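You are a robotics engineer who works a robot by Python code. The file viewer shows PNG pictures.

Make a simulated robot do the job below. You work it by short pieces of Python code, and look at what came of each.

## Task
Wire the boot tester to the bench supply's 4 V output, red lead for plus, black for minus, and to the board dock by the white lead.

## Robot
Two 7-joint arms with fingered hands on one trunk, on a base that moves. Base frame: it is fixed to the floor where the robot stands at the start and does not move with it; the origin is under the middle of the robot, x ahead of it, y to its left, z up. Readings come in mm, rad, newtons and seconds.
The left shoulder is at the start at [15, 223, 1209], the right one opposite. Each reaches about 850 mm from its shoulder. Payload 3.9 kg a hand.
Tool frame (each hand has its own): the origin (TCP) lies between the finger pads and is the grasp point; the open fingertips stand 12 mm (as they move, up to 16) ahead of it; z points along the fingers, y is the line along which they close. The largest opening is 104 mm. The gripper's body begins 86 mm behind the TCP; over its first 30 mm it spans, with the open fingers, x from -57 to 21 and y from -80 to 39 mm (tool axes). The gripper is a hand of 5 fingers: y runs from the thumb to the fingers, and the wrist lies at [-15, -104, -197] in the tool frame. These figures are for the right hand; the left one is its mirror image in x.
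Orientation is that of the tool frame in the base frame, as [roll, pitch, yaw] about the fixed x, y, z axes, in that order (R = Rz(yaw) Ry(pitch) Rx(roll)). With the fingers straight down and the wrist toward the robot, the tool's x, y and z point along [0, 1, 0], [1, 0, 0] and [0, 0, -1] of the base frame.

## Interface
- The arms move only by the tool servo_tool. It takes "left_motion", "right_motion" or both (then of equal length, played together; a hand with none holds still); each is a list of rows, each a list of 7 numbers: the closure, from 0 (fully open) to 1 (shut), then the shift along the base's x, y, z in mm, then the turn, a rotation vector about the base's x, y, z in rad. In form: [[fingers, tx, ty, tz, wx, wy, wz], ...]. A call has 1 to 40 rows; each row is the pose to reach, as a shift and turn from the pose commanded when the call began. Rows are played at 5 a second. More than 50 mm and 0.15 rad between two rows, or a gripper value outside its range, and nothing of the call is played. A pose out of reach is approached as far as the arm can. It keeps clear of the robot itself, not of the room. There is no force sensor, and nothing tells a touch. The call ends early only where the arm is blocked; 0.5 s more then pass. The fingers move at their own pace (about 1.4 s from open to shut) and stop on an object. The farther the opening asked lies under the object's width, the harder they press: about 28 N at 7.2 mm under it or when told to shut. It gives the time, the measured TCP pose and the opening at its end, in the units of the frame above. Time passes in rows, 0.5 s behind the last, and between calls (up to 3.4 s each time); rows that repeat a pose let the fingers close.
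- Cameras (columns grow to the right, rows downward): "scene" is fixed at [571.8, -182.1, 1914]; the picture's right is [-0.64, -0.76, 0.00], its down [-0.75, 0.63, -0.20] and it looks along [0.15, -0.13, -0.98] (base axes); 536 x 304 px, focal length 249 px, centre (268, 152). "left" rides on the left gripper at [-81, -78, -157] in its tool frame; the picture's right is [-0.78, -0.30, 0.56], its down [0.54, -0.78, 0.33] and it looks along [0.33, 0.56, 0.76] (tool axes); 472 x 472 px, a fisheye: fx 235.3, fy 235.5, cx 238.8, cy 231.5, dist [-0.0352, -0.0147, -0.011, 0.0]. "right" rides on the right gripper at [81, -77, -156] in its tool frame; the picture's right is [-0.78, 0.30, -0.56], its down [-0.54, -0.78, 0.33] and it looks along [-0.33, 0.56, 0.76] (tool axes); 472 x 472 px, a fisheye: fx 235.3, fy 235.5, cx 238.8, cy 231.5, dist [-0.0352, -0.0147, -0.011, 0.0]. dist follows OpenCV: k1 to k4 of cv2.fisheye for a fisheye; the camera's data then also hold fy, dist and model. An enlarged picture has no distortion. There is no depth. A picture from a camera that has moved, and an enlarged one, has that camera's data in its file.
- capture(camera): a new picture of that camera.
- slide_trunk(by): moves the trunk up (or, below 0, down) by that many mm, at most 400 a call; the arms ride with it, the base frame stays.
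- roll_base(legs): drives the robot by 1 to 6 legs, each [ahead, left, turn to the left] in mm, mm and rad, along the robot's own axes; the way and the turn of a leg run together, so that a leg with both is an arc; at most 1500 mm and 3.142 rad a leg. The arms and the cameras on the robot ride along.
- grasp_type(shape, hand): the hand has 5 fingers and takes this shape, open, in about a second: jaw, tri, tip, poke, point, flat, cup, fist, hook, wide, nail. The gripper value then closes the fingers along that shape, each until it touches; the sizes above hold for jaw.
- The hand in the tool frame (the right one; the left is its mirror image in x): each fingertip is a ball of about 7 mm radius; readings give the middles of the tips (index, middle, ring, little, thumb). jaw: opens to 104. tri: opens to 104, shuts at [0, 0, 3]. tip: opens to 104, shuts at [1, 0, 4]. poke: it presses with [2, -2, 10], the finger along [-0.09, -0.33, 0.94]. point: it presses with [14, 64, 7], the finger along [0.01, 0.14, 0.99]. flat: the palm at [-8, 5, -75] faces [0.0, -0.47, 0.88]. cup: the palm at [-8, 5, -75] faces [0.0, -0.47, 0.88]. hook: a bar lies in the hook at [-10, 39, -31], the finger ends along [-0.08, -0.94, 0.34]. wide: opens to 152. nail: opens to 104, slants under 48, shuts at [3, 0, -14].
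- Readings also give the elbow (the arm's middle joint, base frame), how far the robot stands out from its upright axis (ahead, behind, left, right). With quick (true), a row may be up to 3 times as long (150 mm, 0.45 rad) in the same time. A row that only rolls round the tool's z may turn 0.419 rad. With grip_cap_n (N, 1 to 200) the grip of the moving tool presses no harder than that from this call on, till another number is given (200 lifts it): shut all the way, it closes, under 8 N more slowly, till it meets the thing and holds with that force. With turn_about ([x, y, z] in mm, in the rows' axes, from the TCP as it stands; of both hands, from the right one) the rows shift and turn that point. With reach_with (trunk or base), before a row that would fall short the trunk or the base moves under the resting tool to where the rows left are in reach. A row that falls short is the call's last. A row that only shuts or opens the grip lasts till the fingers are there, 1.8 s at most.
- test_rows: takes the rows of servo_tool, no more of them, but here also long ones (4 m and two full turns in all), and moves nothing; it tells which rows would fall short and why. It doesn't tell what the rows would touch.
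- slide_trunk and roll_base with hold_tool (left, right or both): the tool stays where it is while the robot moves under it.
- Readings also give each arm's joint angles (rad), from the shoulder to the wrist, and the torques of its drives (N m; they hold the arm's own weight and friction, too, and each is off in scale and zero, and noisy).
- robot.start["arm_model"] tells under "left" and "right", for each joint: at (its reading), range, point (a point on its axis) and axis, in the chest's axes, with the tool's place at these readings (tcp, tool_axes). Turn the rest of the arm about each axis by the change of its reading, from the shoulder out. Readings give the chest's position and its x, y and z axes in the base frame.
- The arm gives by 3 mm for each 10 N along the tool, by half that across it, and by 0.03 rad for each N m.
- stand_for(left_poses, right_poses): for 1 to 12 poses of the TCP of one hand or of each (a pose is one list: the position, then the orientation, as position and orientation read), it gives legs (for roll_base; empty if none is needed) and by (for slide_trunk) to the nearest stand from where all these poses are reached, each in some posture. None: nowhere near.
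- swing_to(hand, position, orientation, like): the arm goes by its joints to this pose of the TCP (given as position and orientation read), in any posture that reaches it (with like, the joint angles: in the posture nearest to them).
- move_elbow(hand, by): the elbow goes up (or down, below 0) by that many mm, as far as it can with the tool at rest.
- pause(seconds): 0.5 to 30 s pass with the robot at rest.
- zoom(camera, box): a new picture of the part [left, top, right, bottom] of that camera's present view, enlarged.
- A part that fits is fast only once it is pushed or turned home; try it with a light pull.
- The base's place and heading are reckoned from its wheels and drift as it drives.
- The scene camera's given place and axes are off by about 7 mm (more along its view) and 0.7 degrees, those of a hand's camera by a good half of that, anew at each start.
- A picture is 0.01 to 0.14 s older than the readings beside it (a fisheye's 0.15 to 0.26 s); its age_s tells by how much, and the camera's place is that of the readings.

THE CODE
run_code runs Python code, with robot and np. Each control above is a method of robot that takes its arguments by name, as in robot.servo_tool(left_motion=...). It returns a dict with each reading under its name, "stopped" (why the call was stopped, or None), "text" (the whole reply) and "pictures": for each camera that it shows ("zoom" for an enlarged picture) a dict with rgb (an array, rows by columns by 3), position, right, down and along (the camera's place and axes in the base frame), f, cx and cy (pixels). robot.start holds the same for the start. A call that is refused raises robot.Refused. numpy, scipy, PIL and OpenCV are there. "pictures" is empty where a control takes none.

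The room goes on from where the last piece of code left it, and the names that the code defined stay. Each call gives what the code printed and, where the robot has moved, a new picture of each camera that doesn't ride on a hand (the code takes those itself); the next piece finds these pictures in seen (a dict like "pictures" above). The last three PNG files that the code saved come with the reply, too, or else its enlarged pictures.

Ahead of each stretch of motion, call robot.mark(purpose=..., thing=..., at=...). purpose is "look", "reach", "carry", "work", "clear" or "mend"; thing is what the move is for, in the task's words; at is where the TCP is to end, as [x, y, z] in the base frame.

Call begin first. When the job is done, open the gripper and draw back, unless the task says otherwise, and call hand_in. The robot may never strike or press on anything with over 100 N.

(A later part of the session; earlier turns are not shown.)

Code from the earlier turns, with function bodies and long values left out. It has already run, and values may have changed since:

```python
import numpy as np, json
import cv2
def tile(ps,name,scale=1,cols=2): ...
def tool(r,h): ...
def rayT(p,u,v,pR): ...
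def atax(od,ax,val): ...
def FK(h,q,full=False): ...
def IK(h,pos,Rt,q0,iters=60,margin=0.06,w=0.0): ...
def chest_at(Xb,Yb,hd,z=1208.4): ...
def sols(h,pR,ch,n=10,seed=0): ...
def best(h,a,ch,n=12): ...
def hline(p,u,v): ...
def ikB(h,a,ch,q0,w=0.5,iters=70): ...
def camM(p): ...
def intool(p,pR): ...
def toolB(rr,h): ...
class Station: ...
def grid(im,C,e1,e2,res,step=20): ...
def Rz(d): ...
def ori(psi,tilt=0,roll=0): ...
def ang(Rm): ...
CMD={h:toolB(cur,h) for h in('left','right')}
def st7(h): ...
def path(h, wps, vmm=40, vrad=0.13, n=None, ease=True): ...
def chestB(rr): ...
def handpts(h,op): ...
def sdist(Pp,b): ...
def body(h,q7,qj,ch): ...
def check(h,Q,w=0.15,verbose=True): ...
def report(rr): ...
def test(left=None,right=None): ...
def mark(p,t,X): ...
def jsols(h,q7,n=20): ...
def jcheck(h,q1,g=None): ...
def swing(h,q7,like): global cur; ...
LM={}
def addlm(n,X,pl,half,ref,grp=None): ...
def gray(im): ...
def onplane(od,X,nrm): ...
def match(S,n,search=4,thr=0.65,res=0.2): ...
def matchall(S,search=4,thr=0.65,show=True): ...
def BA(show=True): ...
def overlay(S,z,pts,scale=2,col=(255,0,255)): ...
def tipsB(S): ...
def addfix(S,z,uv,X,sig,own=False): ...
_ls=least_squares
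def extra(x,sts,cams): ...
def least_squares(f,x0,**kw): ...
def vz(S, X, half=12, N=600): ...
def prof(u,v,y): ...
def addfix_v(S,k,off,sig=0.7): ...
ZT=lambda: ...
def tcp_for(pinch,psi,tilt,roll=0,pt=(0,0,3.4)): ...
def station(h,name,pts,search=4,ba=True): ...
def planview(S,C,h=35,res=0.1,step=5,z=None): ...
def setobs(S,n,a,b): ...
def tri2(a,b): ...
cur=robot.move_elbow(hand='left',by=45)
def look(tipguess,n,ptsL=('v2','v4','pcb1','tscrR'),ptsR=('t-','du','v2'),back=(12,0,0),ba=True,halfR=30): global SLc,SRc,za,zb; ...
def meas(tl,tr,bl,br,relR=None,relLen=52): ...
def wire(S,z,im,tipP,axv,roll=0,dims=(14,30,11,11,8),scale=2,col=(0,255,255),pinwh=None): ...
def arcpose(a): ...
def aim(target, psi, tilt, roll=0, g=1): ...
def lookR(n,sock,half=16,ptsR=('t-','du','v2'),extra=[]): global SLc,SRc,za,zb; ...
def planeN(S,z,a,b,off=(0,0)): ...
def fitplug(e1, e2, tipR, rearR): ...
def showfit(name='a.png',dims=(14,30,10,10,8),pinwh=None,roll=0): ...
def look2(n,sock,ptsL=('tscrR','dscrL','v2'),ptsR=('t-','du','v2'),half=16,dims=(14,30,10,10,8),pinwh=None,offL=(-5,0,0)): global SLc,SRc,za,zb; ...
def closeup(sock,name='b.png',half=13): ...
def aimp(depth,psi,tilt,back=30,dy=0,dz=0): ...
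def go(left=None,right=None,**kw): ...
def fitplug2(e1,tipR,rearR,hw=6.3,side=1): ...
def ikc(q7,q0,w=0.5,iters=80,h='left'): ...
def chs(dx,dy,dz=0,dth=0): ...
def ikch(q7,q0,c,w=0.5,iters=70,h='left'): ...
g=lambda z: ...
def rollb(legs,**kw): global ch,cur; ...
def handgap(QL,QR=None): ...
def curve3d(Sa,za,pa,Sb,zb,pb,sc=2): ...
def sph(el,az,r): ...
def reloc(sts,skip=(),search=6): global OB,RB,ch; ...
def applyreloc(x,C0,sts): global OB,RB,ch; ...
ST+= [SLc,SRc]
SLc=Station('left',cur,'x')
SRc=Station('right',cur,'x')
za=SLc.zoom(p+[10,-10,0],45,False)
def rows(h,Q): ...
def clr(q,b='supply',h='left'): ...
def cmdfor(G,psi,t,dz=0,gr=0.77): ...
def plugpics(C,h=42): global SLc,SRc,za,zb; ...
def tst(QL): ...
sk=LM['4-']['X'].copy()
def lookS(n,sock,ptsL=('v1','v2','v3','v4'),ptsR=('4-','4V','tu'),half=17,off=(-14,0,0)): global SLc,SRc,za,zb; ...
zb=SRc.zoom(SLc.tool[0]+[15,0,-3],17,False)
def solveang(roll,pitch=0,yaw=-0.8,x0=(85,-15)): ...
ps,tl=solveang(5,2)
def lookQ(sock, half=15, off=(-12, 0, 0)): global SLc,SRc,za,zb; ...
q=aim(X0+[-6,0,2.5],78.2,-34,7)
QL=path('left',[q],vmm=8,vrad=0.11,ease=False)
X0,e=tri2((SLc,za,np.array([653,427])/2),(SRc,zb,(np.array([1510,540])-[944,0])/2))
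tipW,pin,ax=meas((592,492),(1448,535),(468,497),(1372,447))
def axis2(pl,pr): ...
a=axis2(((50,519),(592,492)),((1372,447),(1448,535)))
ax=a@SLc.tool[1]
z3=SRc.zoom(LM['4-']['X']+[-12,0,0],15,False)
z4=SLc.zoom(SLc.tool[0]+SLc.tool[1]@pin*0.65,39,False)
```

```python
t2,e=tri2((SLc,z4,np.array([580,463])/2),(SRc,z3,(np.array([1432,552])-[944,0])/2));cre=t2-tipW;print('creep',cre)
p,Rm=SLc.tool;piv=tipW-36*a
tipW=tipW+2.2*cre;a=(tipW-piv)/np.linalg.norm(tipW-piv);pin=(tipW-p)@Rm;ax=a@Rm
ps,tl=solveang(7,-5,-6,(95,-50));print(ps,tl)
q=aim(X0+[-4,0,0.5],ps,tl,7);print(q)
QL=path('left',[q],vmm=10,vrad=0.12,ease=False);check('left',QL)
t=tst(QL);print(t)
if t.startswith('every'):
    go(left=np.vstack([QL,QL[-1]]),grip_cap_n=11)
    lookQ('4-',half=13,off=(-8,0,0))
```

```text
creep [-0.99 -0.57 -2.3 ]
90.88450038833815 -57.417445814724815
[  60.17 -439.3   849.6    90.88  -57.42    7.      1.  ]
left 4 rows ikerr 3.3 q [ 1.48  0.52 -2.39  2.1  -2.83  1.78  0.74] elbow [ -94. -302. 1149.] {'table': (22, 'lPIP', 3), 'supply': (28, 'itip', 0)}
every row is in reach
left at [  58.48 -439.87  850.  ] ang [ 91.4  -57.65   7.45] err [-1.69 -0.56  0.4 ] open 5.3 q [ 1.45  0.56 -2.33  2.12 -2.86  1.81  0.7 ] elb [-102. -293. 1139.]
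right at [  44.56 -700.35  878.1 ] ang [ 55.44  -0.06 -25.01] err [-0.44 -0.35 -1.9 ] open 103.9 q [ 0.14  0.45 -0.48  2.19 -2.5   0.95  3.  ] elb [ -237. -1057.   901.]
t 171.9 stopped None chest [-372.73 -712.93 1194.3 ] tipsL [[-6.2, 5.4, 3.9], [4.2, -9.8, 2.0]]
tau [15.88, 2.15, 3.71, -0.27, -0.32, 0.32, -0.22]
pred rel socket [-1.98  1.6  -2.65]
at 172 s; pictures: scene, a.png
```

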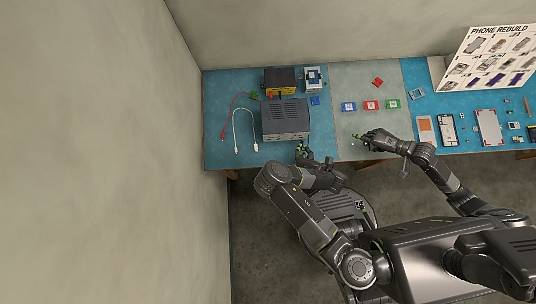

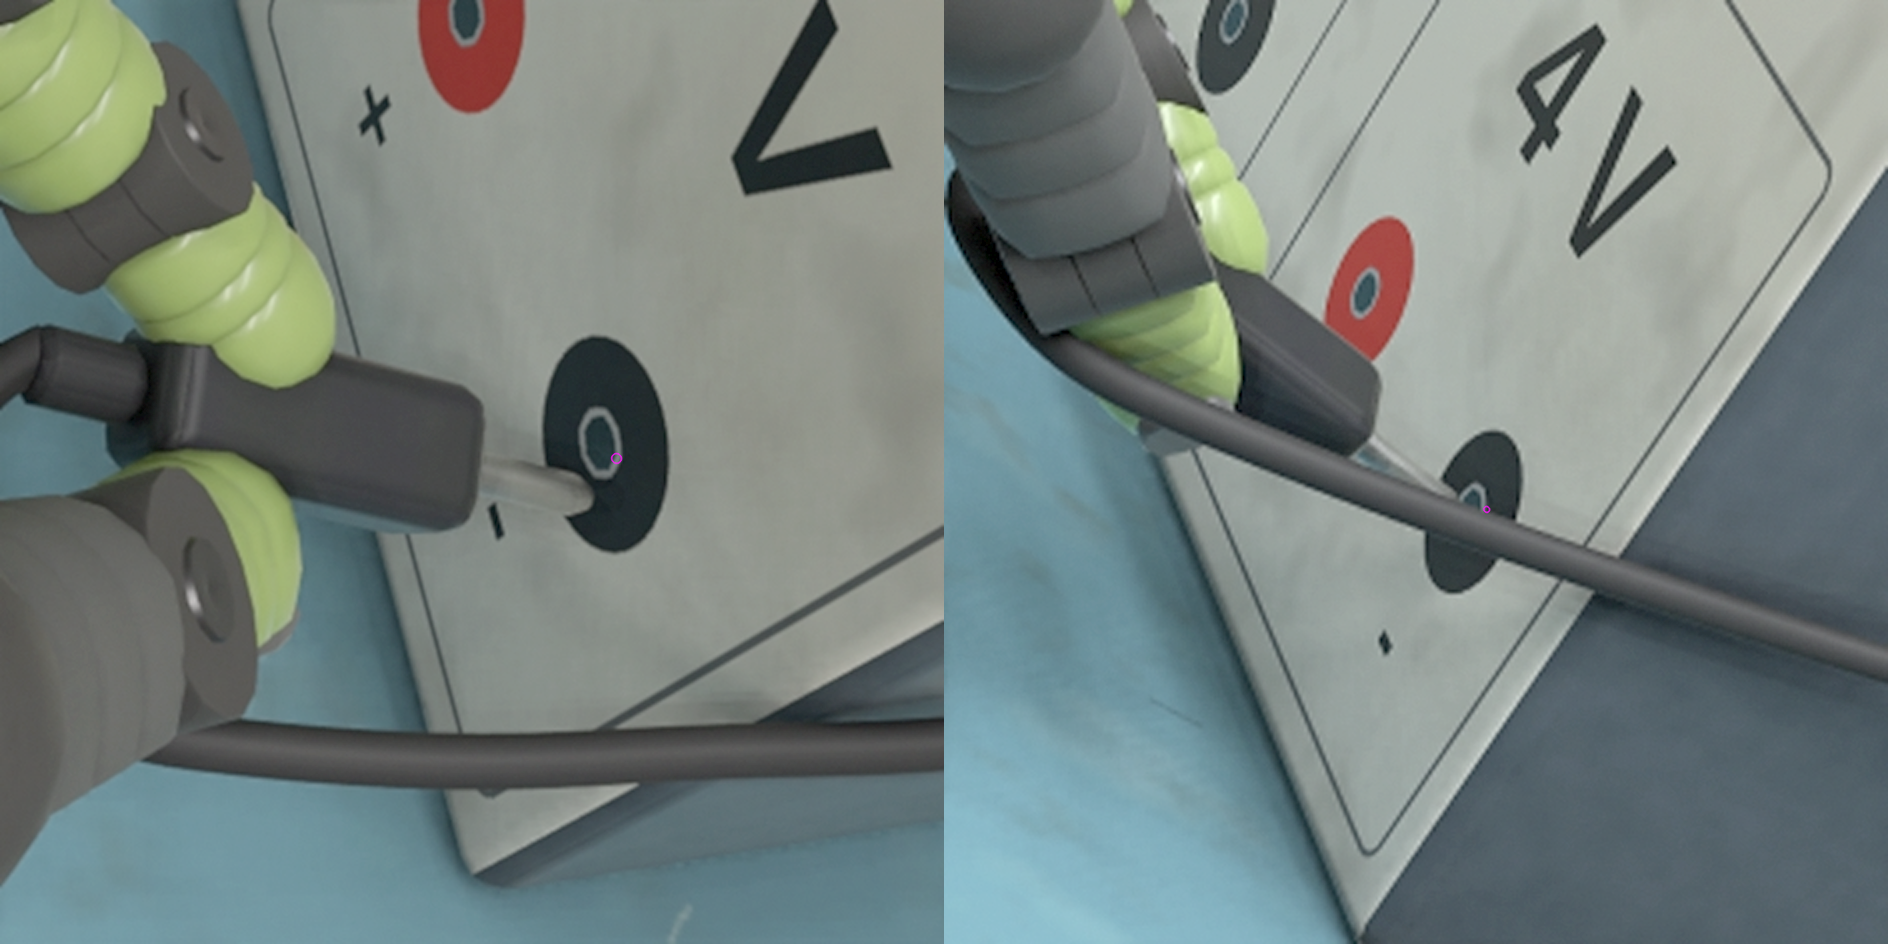

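```python
def fixcam(S,z,u,X):
    o,d=S.ray(z,*(np.array(u,float)/2));m=(X-o)-d*((X-o)@d)/(d@d);S.t0=S.t0+m;return m
def shift(z0,z1,u,h=22,s=18):
    u=(np.array(u)/2).astype(int);A=np.asarray(z0['rgb']).astype(np.float32);B=np.asarray(z1['rgb']).astype(np.float32)
    c=cv2.matchTemplate(B[u[1]-h-s:u[1]+h+s+1,u[0]-h-s:u[0]+h+s+1],A[u[1]-h:u[1]+h+1,u[0]-h:u[0]+h+1],cv2.TM_CCOEFF_NORMED);j,i=np.unravel_index(c.argmax(),c.shape)
    return np.array([i-s,j-s])*2.,round(float(c.max()),2)
sk=LM['4-']['X'].copy()
za2=SLc.zoom(SLc.tool[0]+SLc.tool[1]@pin*0.65,39,False);zb2=SRc.zoom(sk+[-8,0,0],13,False)
dl,cl=shift(za,za2,(465,470),30);dr,cr=shift(zb,zb2,(1355-944,400),24);s1=shift(za,za2,(640,400),20);s2=shift(zb,zb2,(1480-944,460),16)
print(dl,cl,dr,cr,s1,s2)
fixcam(SLc,za,(600,442),sk);fixcam(SRc,zb,(1471-944,506),sk)
def tipfrom(ul,lineR):
    n2=planeN(SRc,zb,*lineR,(944,0));return onplane(SLc.ray(za,*(np.array(ul)/2)),SRc.pose()[0],n2)
t0=tipfrom((594,497),((1362,449),(1447,505)));a=axis2(((80,372),(594,497)),((1362,449),(1447,505)));print('then',t0-sk)
d1=(dl-s1[0])*1.4;d2=(dr-s2[0])*1.4
t1=tipfrom(np.array((594,497))+d1,(np.array((1362,449))+d2,np.array((1447,505))+d2));print('now',t1-sk)
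tile([g({'rgb':overlay(SLc,za2,[t1])}),g({'rgb':overlay(SRc,zb2,[t1])})],'b.png',1)
if min(cl,cr)>0.8 and np.linalg.norm(t1-t0)<4 and np.linalg.norm(t1-sk)<9:
    tipW=t1+0.3*(t1-t0);p,Rm=SLc.tool;pin=(tipW-p)@Rm;ax=a@Rm;s7=st7('left')
    QL=np.array([aim(sk+[-1.8,0,0.1],*s7[3:6]),aim(sk+[0.2,0,0],*s7[3:6]),aim(sk+[2.8,0,-0.2],*s7[3:6]),aim(sk+[2.8,0,-0.2],*s7[3:6])])
    mark('work','black plug into the supply 4 V minus',QL[-1]+[10,0,0,0,0,0,0])
    go(left=QL);lookQ('4-',half=13,off=(-8,0,0))
```

```text
[0. 0.] 1.0 [0. 0.] 1.0 (array([0., 0.]), 1.0) (array([0., 0.]), 1.0)
axis yaw -16.0 pitch -3.0 planes 41.0
then [-2.95 -4.95  0.81]
now [-2.95 -4.95  0.81]
left at [  63.83 -435.67  848.4 ] ang [ 91.37 -57.44   7.3 ] err [-2.09 -1.31 -0.18] open 5.3 q [ 1.46  0.56 -2.35  2.09 -2.85  1.77  0.7 ] elb [-101. -295. 1140.]
right at [  44.53 -700.49  877.7 ] ang [ 55.21  -0.06 -25.01] err [-0.47 -0.49 -2.3 ] open 103.9 q [ 0.14  0.45 -0.48  2.18 -2.5   0.94  3.  ] elb [ -239. -1056.   899.]
t 172.8 stopped None chest [-373.05 -712.66 1196.5 ] tipsL [[-6.2, 5.4, 3.9], [4.2, -9.8, 2.0]]
tau [17.26, 1.67, 3.75, 0.16, -0.4, 0.5, -0.16]
pred rel socket [ 2.36 -0.77 -0.95]
at 173 s; pictures: scene, b.png, a.png
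```

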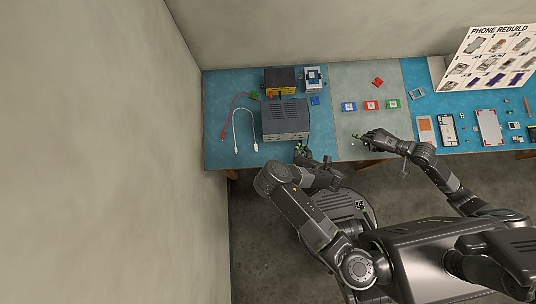

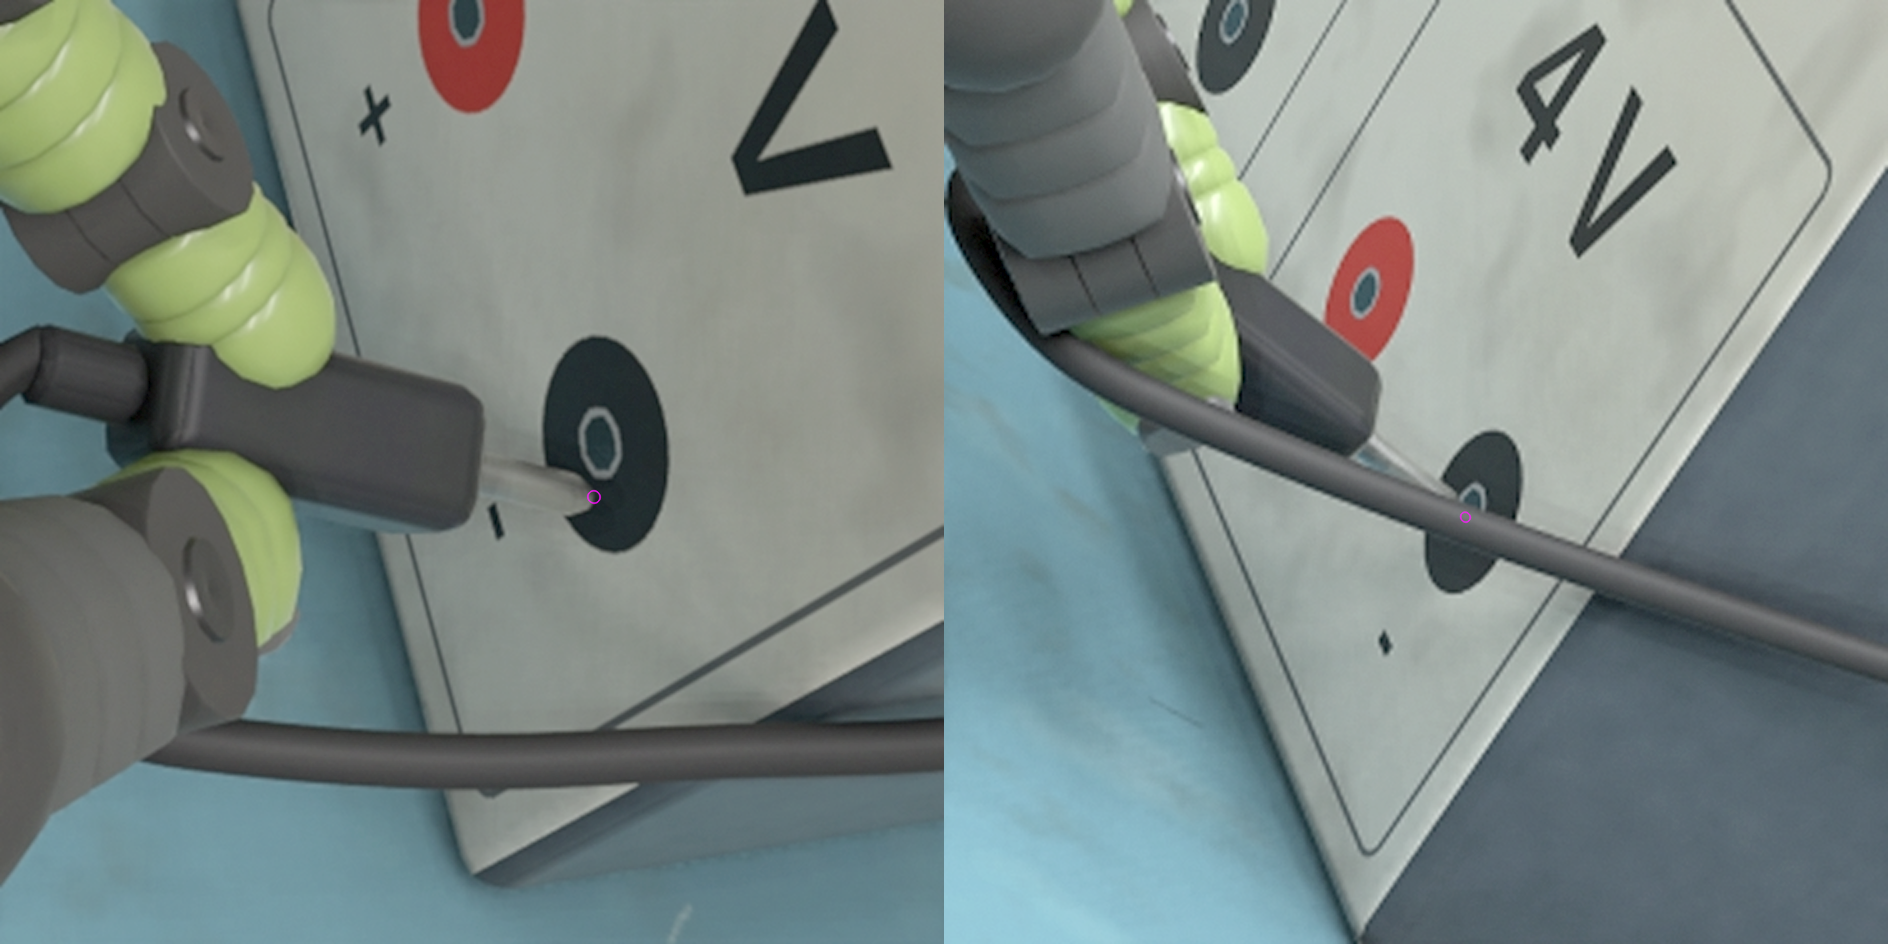

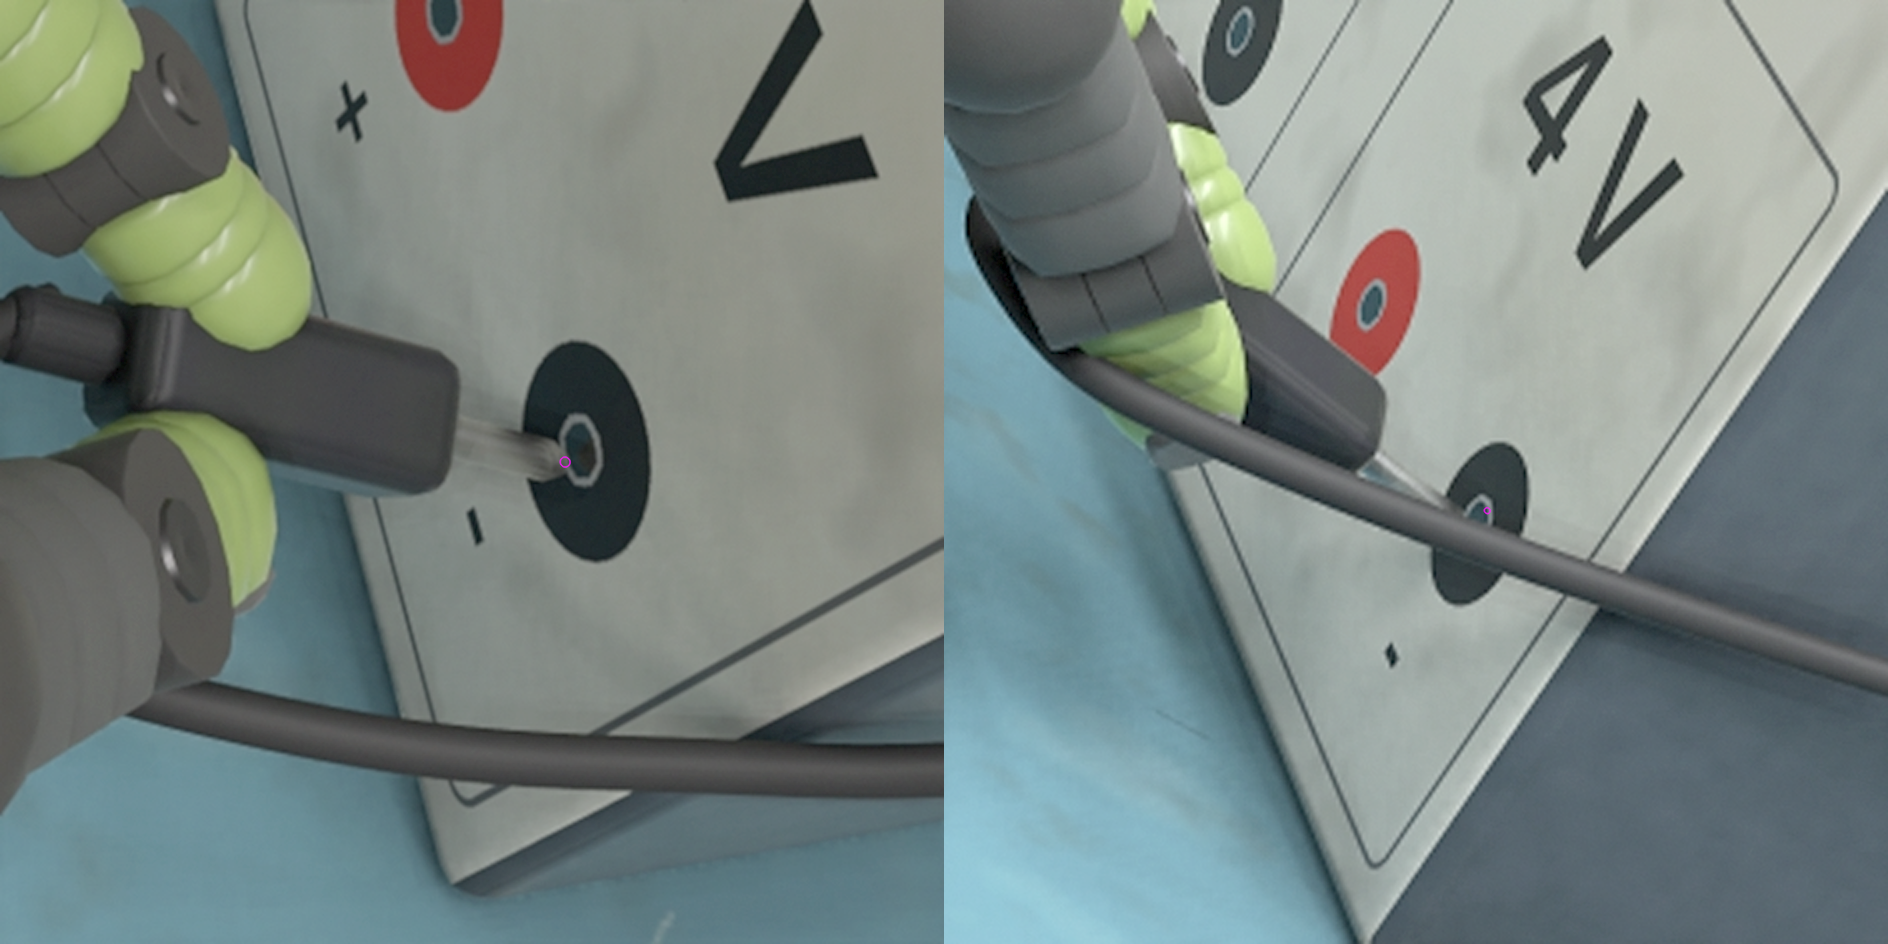

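```python
lookQ('4-',half=13,off=(-8,0,0));print(za.get('age_s'))
```

```text
pred rel socket [ 2.36 -0.77 -0.95]
0.213
at 173 s; pictures: a.png
```

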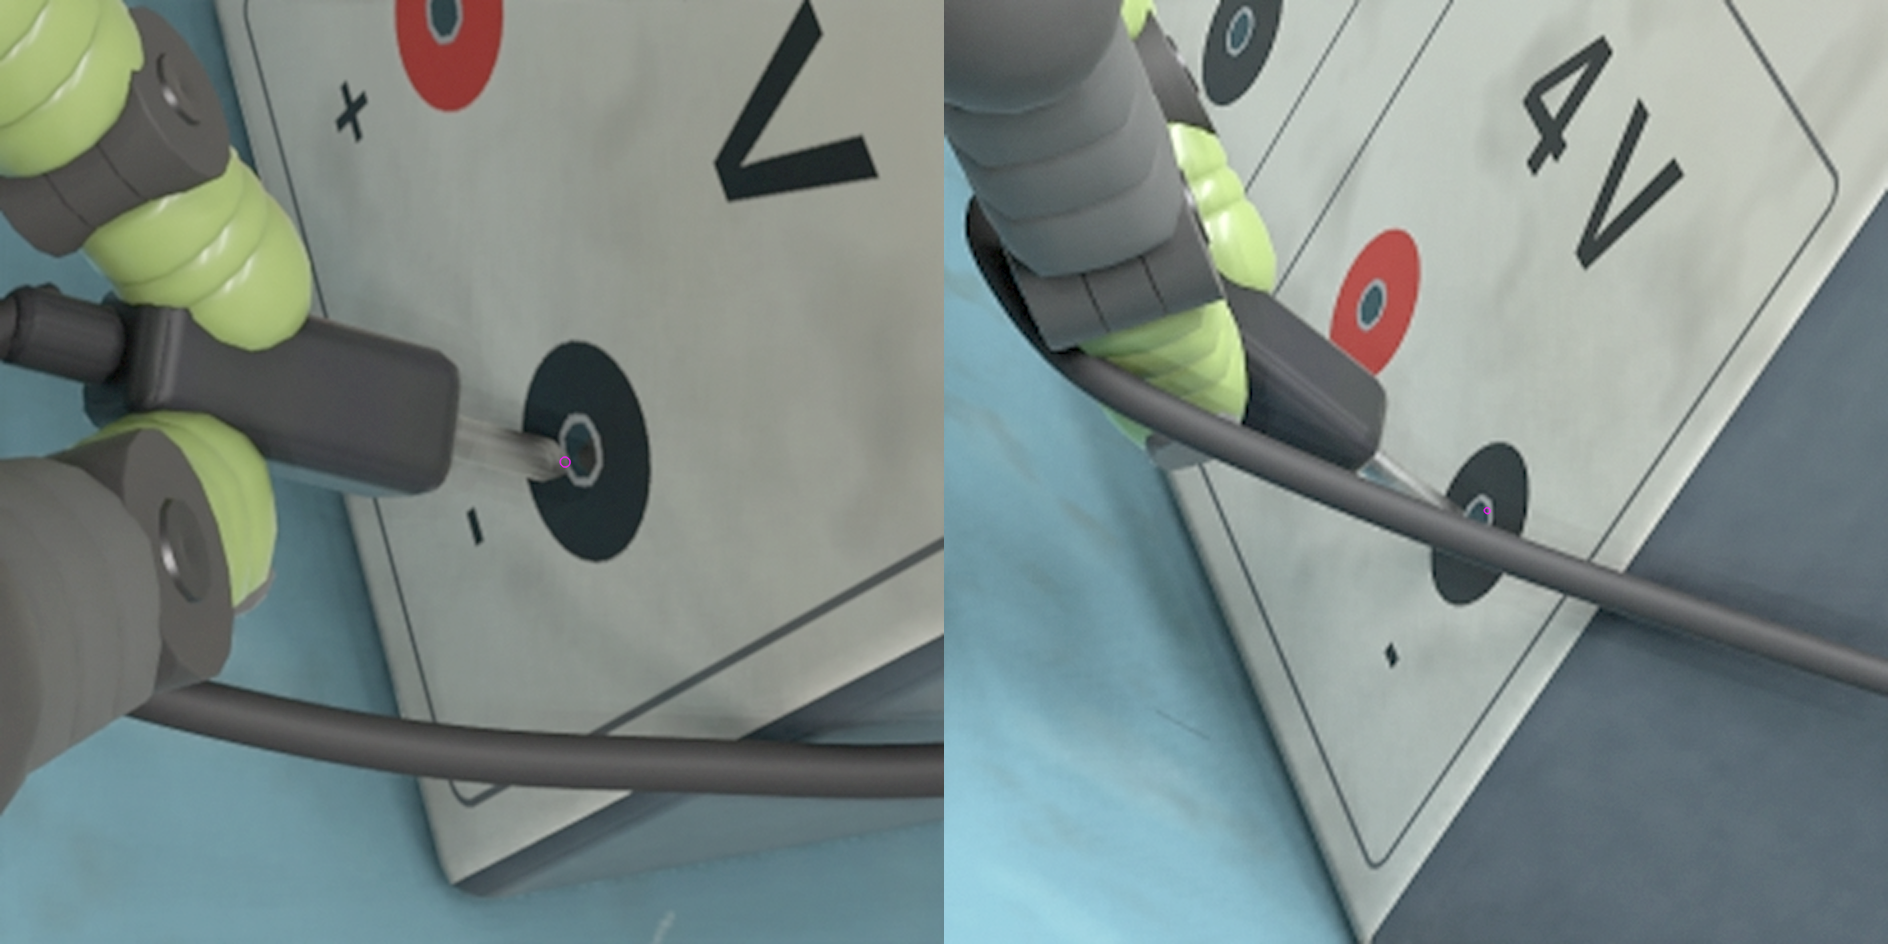

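```python
def settle():
    global cur
    cur=robot.pause(seconds=0.5);p,Rm=toolB(cur,'left');print('settled',p,p-CMD['left'][0],cur['left_opening'],np.array(cur['left_fingertips'])[[0,4]].tolist(),cur['left_joint torques'])
settle();lookQ('4-',half=13,off=(-8,0,0))
```

```text
settled [  63.85 -436.03  848.9 ] [-2.07 -1.67  0.32] 5.3 [[-6.2, 5.4, 3.9], [4.2, -9.8, 2.0]] [16.66, 1.6, 3.54, 0.01, -0.51, 0.45, -0.2]
pred rel socket [ 2.35 -1.31 -0.42]
at 173 s; pictures: scene, a.png
```

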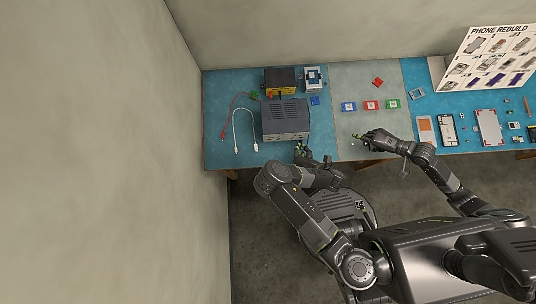

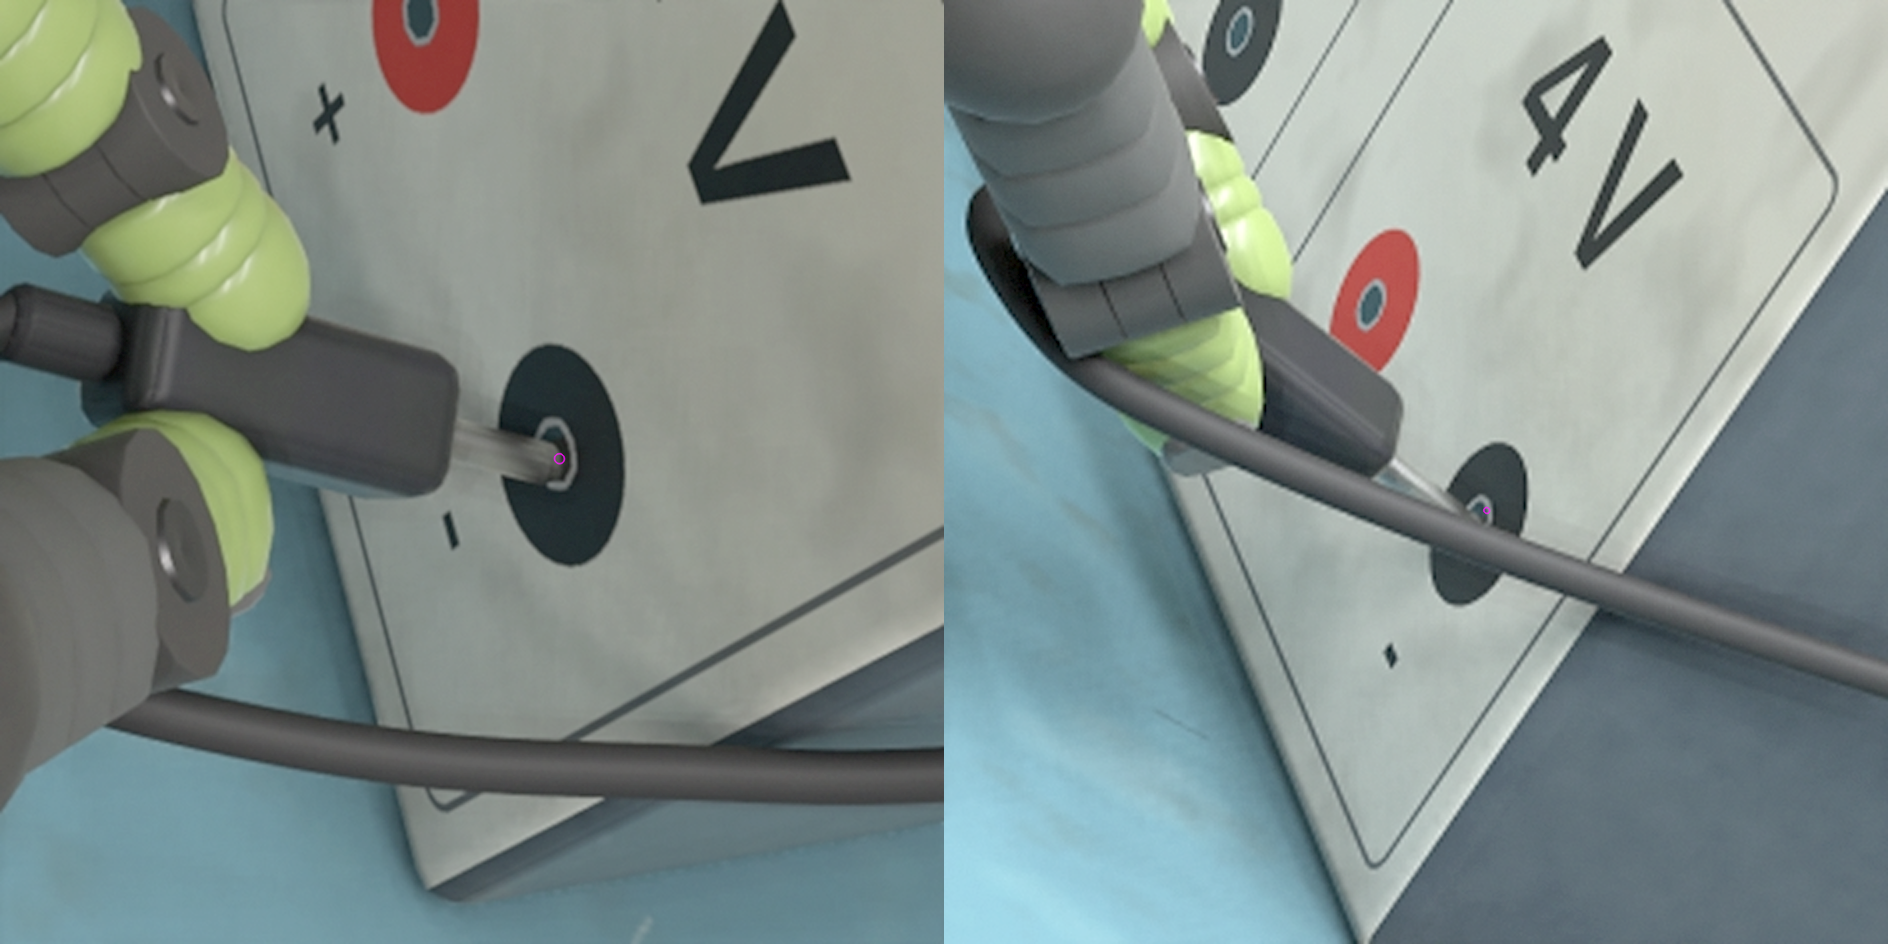

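```python
p,Rm=toolB(cur,'left');tipW=sk+[1.5,-0.8,-0.5];pin=(tipW-p)@Rm
QL=np.array([aim(sk+[2.0,0,0],95,-57.5,7),aim(sk+[2.6,0.1,0],100,-58,6),aim(sk+[4,0.1,0],104,-58.5,5),aim(sk+[6,0,0],105,-59,5),aim(sk+[6,0,0],105,-59,5),aim(sk+[6,0,0],105,-59,5)])
print(QL);check('left',QL);t=tst(QL);print(t)
if t.startswith('every'):
    go(left=QL);lookQ('4-',half=13,off=(-8,0,0))
```

```text
[[  65.91 -436.35  849.03   95.    -57.5     7.      1.  ]
 [  66.13 -439.86  848.85  100.    -58.      6.      1.  ]
 [  67.45 -442.78  848.67  104.    -58.5     5.      1.  ]
 [  69.42 -443.62  848.33  105.    -59.      5.      1.  ]
 [  69.42 -443.62  848.33  105.    -59.      5.      1.  ]
 [  69.42 -443.62  848.33  105.    -59.      5.      1.  ]]
left 6 rows ikerr 0.0 q [ 1.55  0.26 -2.45  1.93 -2.42  1.82  0.99] elbow [ -53. -376. 1166.] {'table': (20, 'lPIP', 5), 'supply': (21, 'ttip', 3)}
every row is in reach
left at [  64.74 -444.81  848.2 ] ang [105.56 -59.38   4.98] err [-4.68 -1.19 -0.13] open 5.2 q [ 1.44  0.37 -2.29  1.94 -2.55  1.93  0.88] elb [ -71. -346. 1132.]
right at [  44.21 -701.22  879.4 ] ang [ 55.38  -0.06 -25.07] err [-0.79 -1.22 -0.6 ] open 103.9 q [ 0.14  0.45 -0.48  2.19 -2.5   0.94  3.  ] elb [ -240. -1051.   899.]
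t 174.6 stopped None chest [-373.45 -712.96 1196.1 ] tipsL [[-6.2, 5.4, 3.9], [5.2, -8.5, 3.0]]
tau [18.41, 1.06, 4.41, -0.68, -0.77, 0.45, -0.18]
pred rel socket [ 3.37  0.78 -0.29]
at 175 s; pictures: scene, a.png
```

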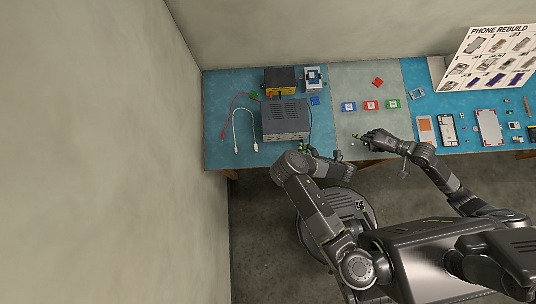

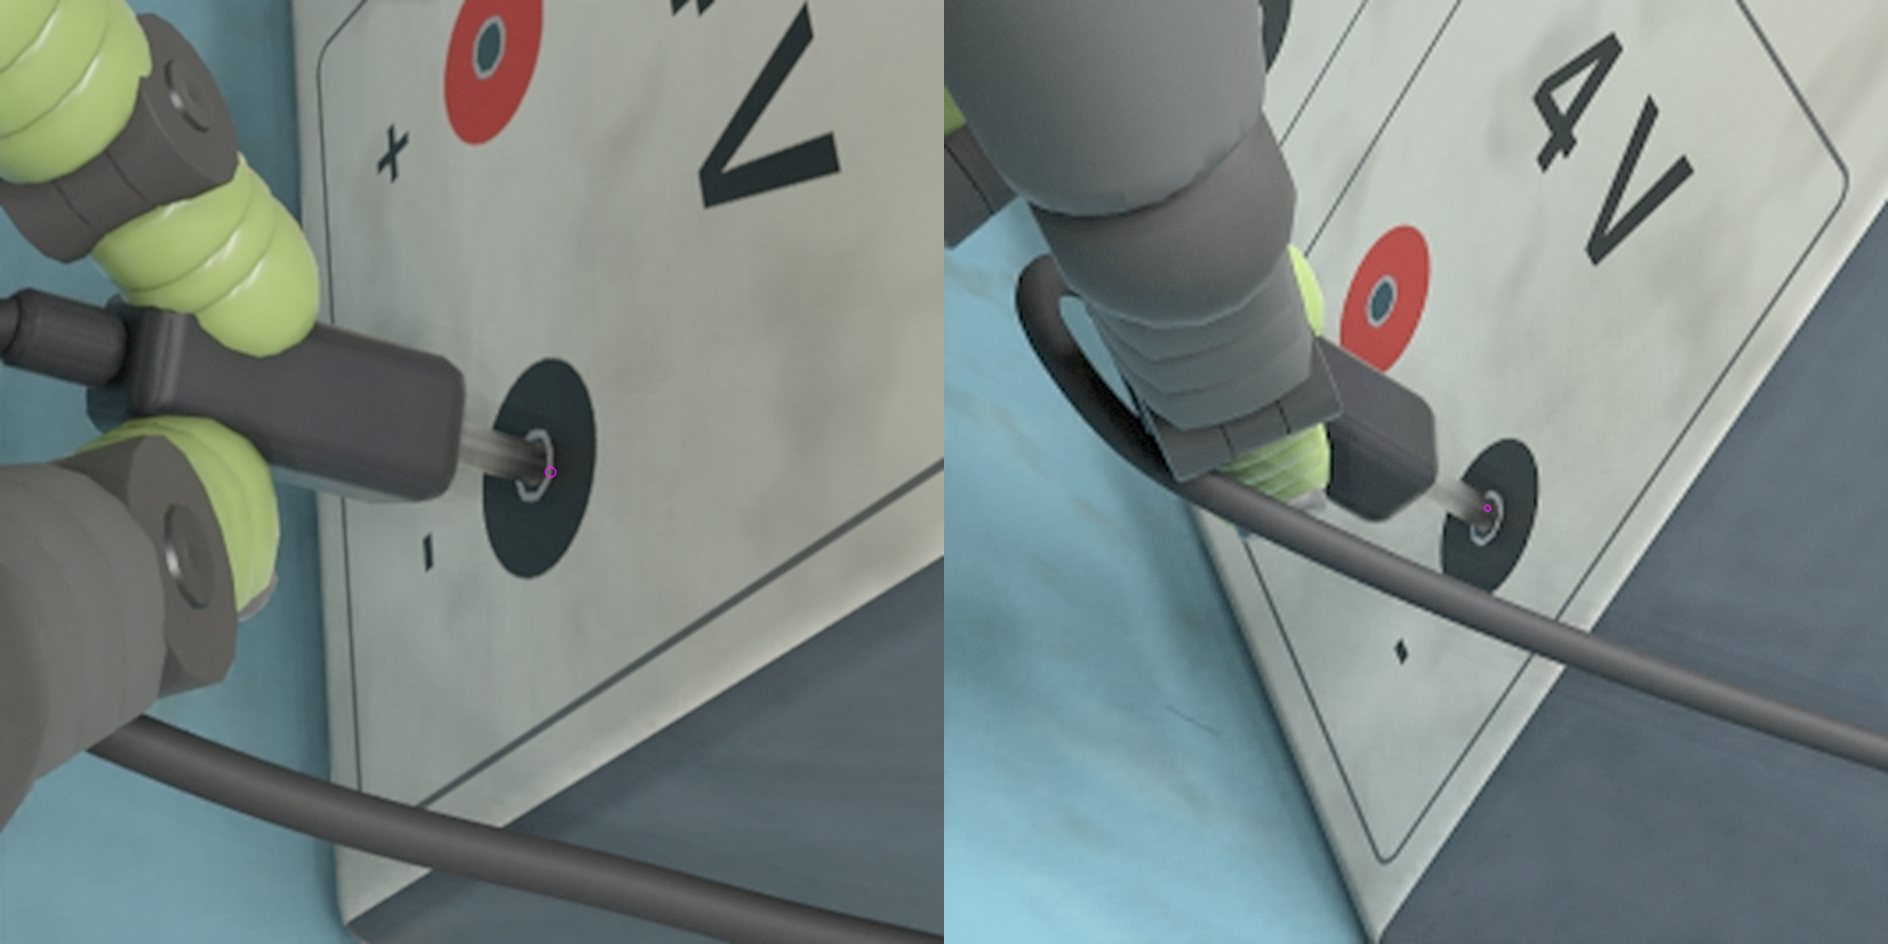

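```python
a=axis2(((70,338),(535,465)),((1428,488),(1486,517)))
a=axis2(((70,338),(535,465)),((1318,337),(1418,392)))
nx=np.array([np.cos(np.radians(-0.8)),np.sin(np.radians(-0.8)),0])
s7=st7('left');QL=np.array([np.r_[s7[:3]+nx*d,s7[3:]] for d in(3,6,9,12,13,13,13)])
check('left',QL)
go(left=QL,grip_cap_n=12);lookQ('4-',half=13,off=(-8,0,0))
```

```text
axis yaw -4.1 pitch -0.6 planes 35.0
axis yaw -3.0 pitch -2.3 planes 37.0
left 7 rows ikerr 0.0 q [ 1.55  0.26 -2.43  1.89 -2.42  1.79  0.95] elbow [ -54. -375. 1166.] {'table': (20, 'lPIP', 6), 'supply': (8, 'ttip', 4)}
left at [  72.42 -445.11  847.  ] ang [105.64 -59.03   5.01] err [-10.    -1.31  -1.33] open 4.4 q [ 1.45  0.36 -2.29  1.92 -2.54  1.91  0.85] elb [ -65. -346. 1136.]
right at [  42.85 -700.73  879.  ] ang [ 55.38  -0.06 -25.07] err [-2.15 -0.73 -1.  ] open 103.9 q [ 0.14  0.45 -0.48  2.18 -2.5   0.94  3.  ] elb [ -241. -1057.   896.]
t 176.1 stopped None chest [-374.94 -713.81 1194.7 ] tipsL [[-3.8, 6.2, 4.1], [7.6, -8.3, 0.8]]
tau [23.39, 0.84, 5.92, -2.61, -2.83, 0.25, -0.11]
pred rel socket [11.02  0.51 -1.72]
at 176 s; pictures: scene, a.png
```

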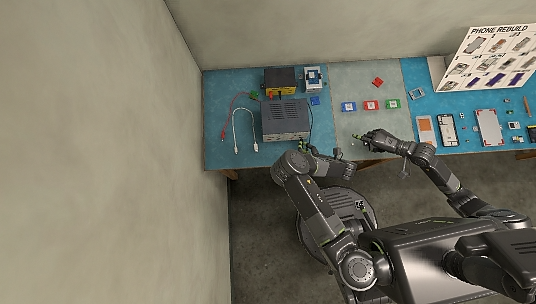

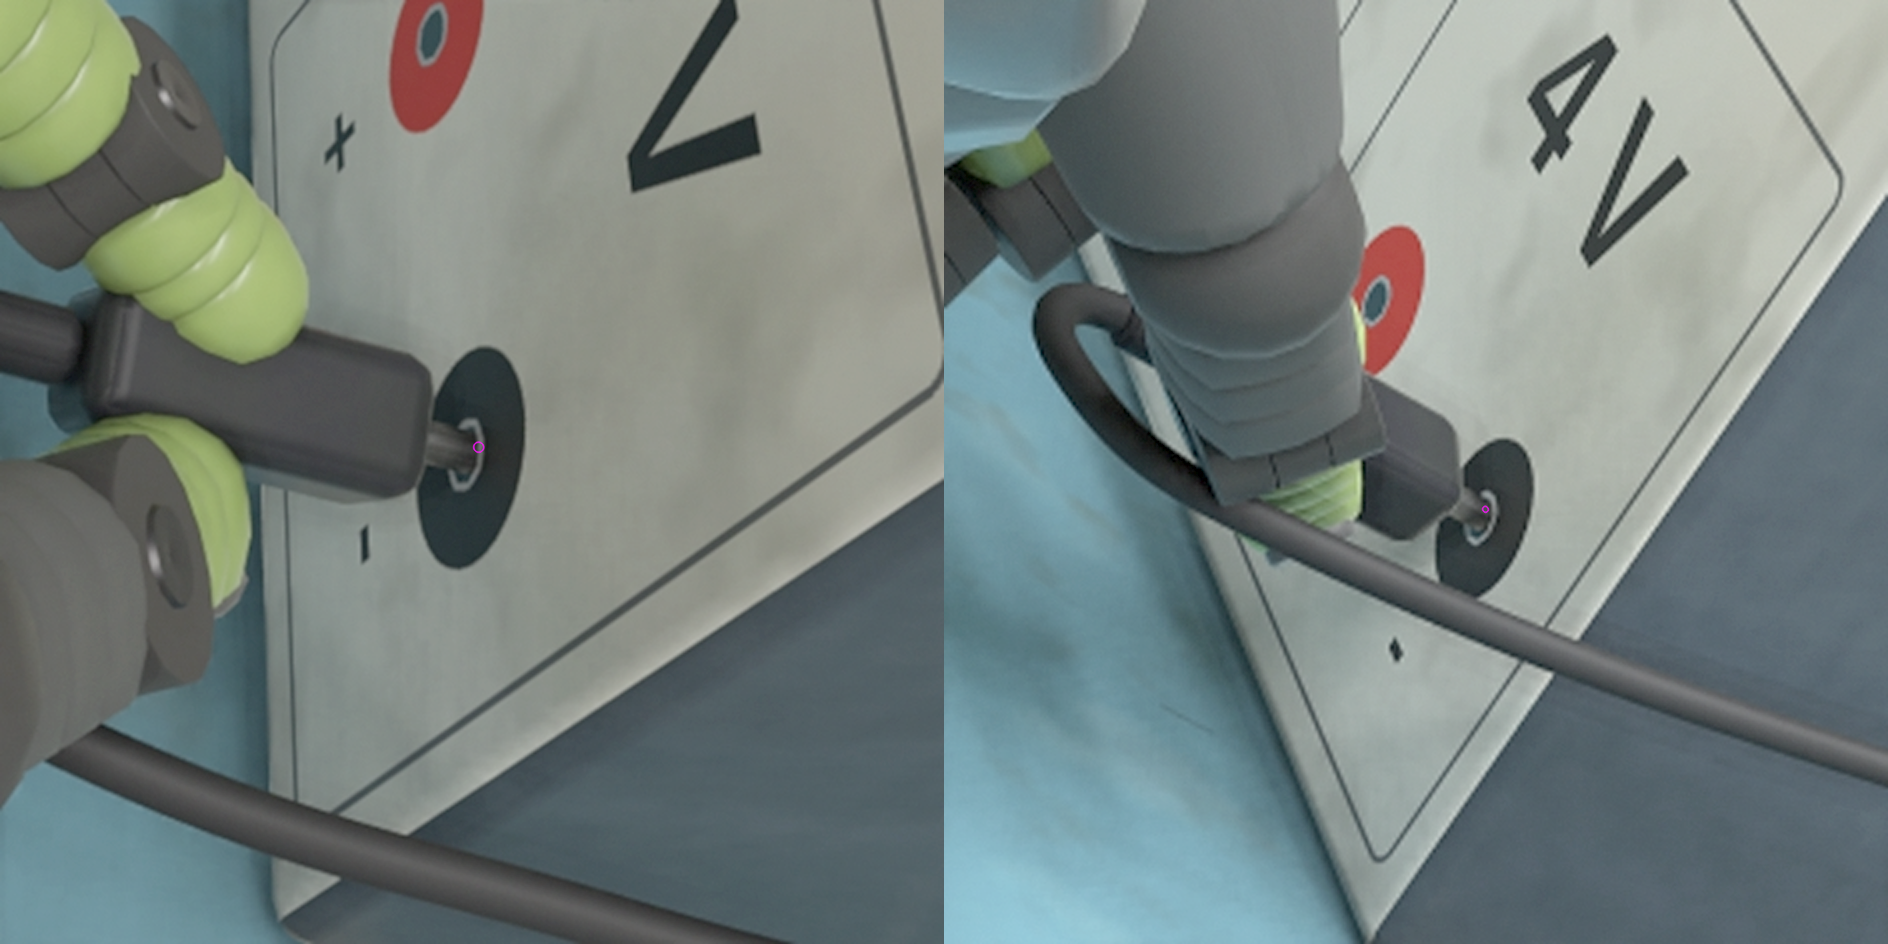

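```python
s7=st7('left');QL=np.array([np.r_[s7[:3]+nx*d+[0,y,z],s7[3:]] for d,y,z in((0,-1,-0.2),(2,-1.6,-0.3),(4.5,-1.6,-0.3),(7,-1.6,-0.3),(7,-1.6,-0.3),(7,-1.6,-0.3))])
go(left=QL,grip_cap_n=15);lookQ('4-',half=13,off=(-8,0,0))
```

```text
left at [  77.8  -445.99  848.1 ] ang [105.85 -58.93   4.72] err [-11.62  -0.49   0.07] open 1.8 q [ 1.45  0.36 -2.28  1.9  -2.54  1.9   0.84] elb [ -66. -352. 1135.]
right at [  42.47 -700.89  879.3 ] ang [ 55.41  -0.13 -25.07] err [-2.53 -0.89 -0.7 ] open 103.9 q [ 0.14  0.45 -0.48  2.18 -2.5   0.94  3.  ] elb [ -241. -1057.   896.]
t 177.4 stopped None chest [-375.22 -713.77 1194.  ] tipsL [[-3.1, 7.6, 4.9], [10.3, -4.3, -0.4]]
tau [24.32, 0.98, 6.35, -3.37, -3.43, -0.05, -0.19]
pred rel socket [16.36 -0.21 -0.73]
at 177 s; pictures: scene, a.png
```

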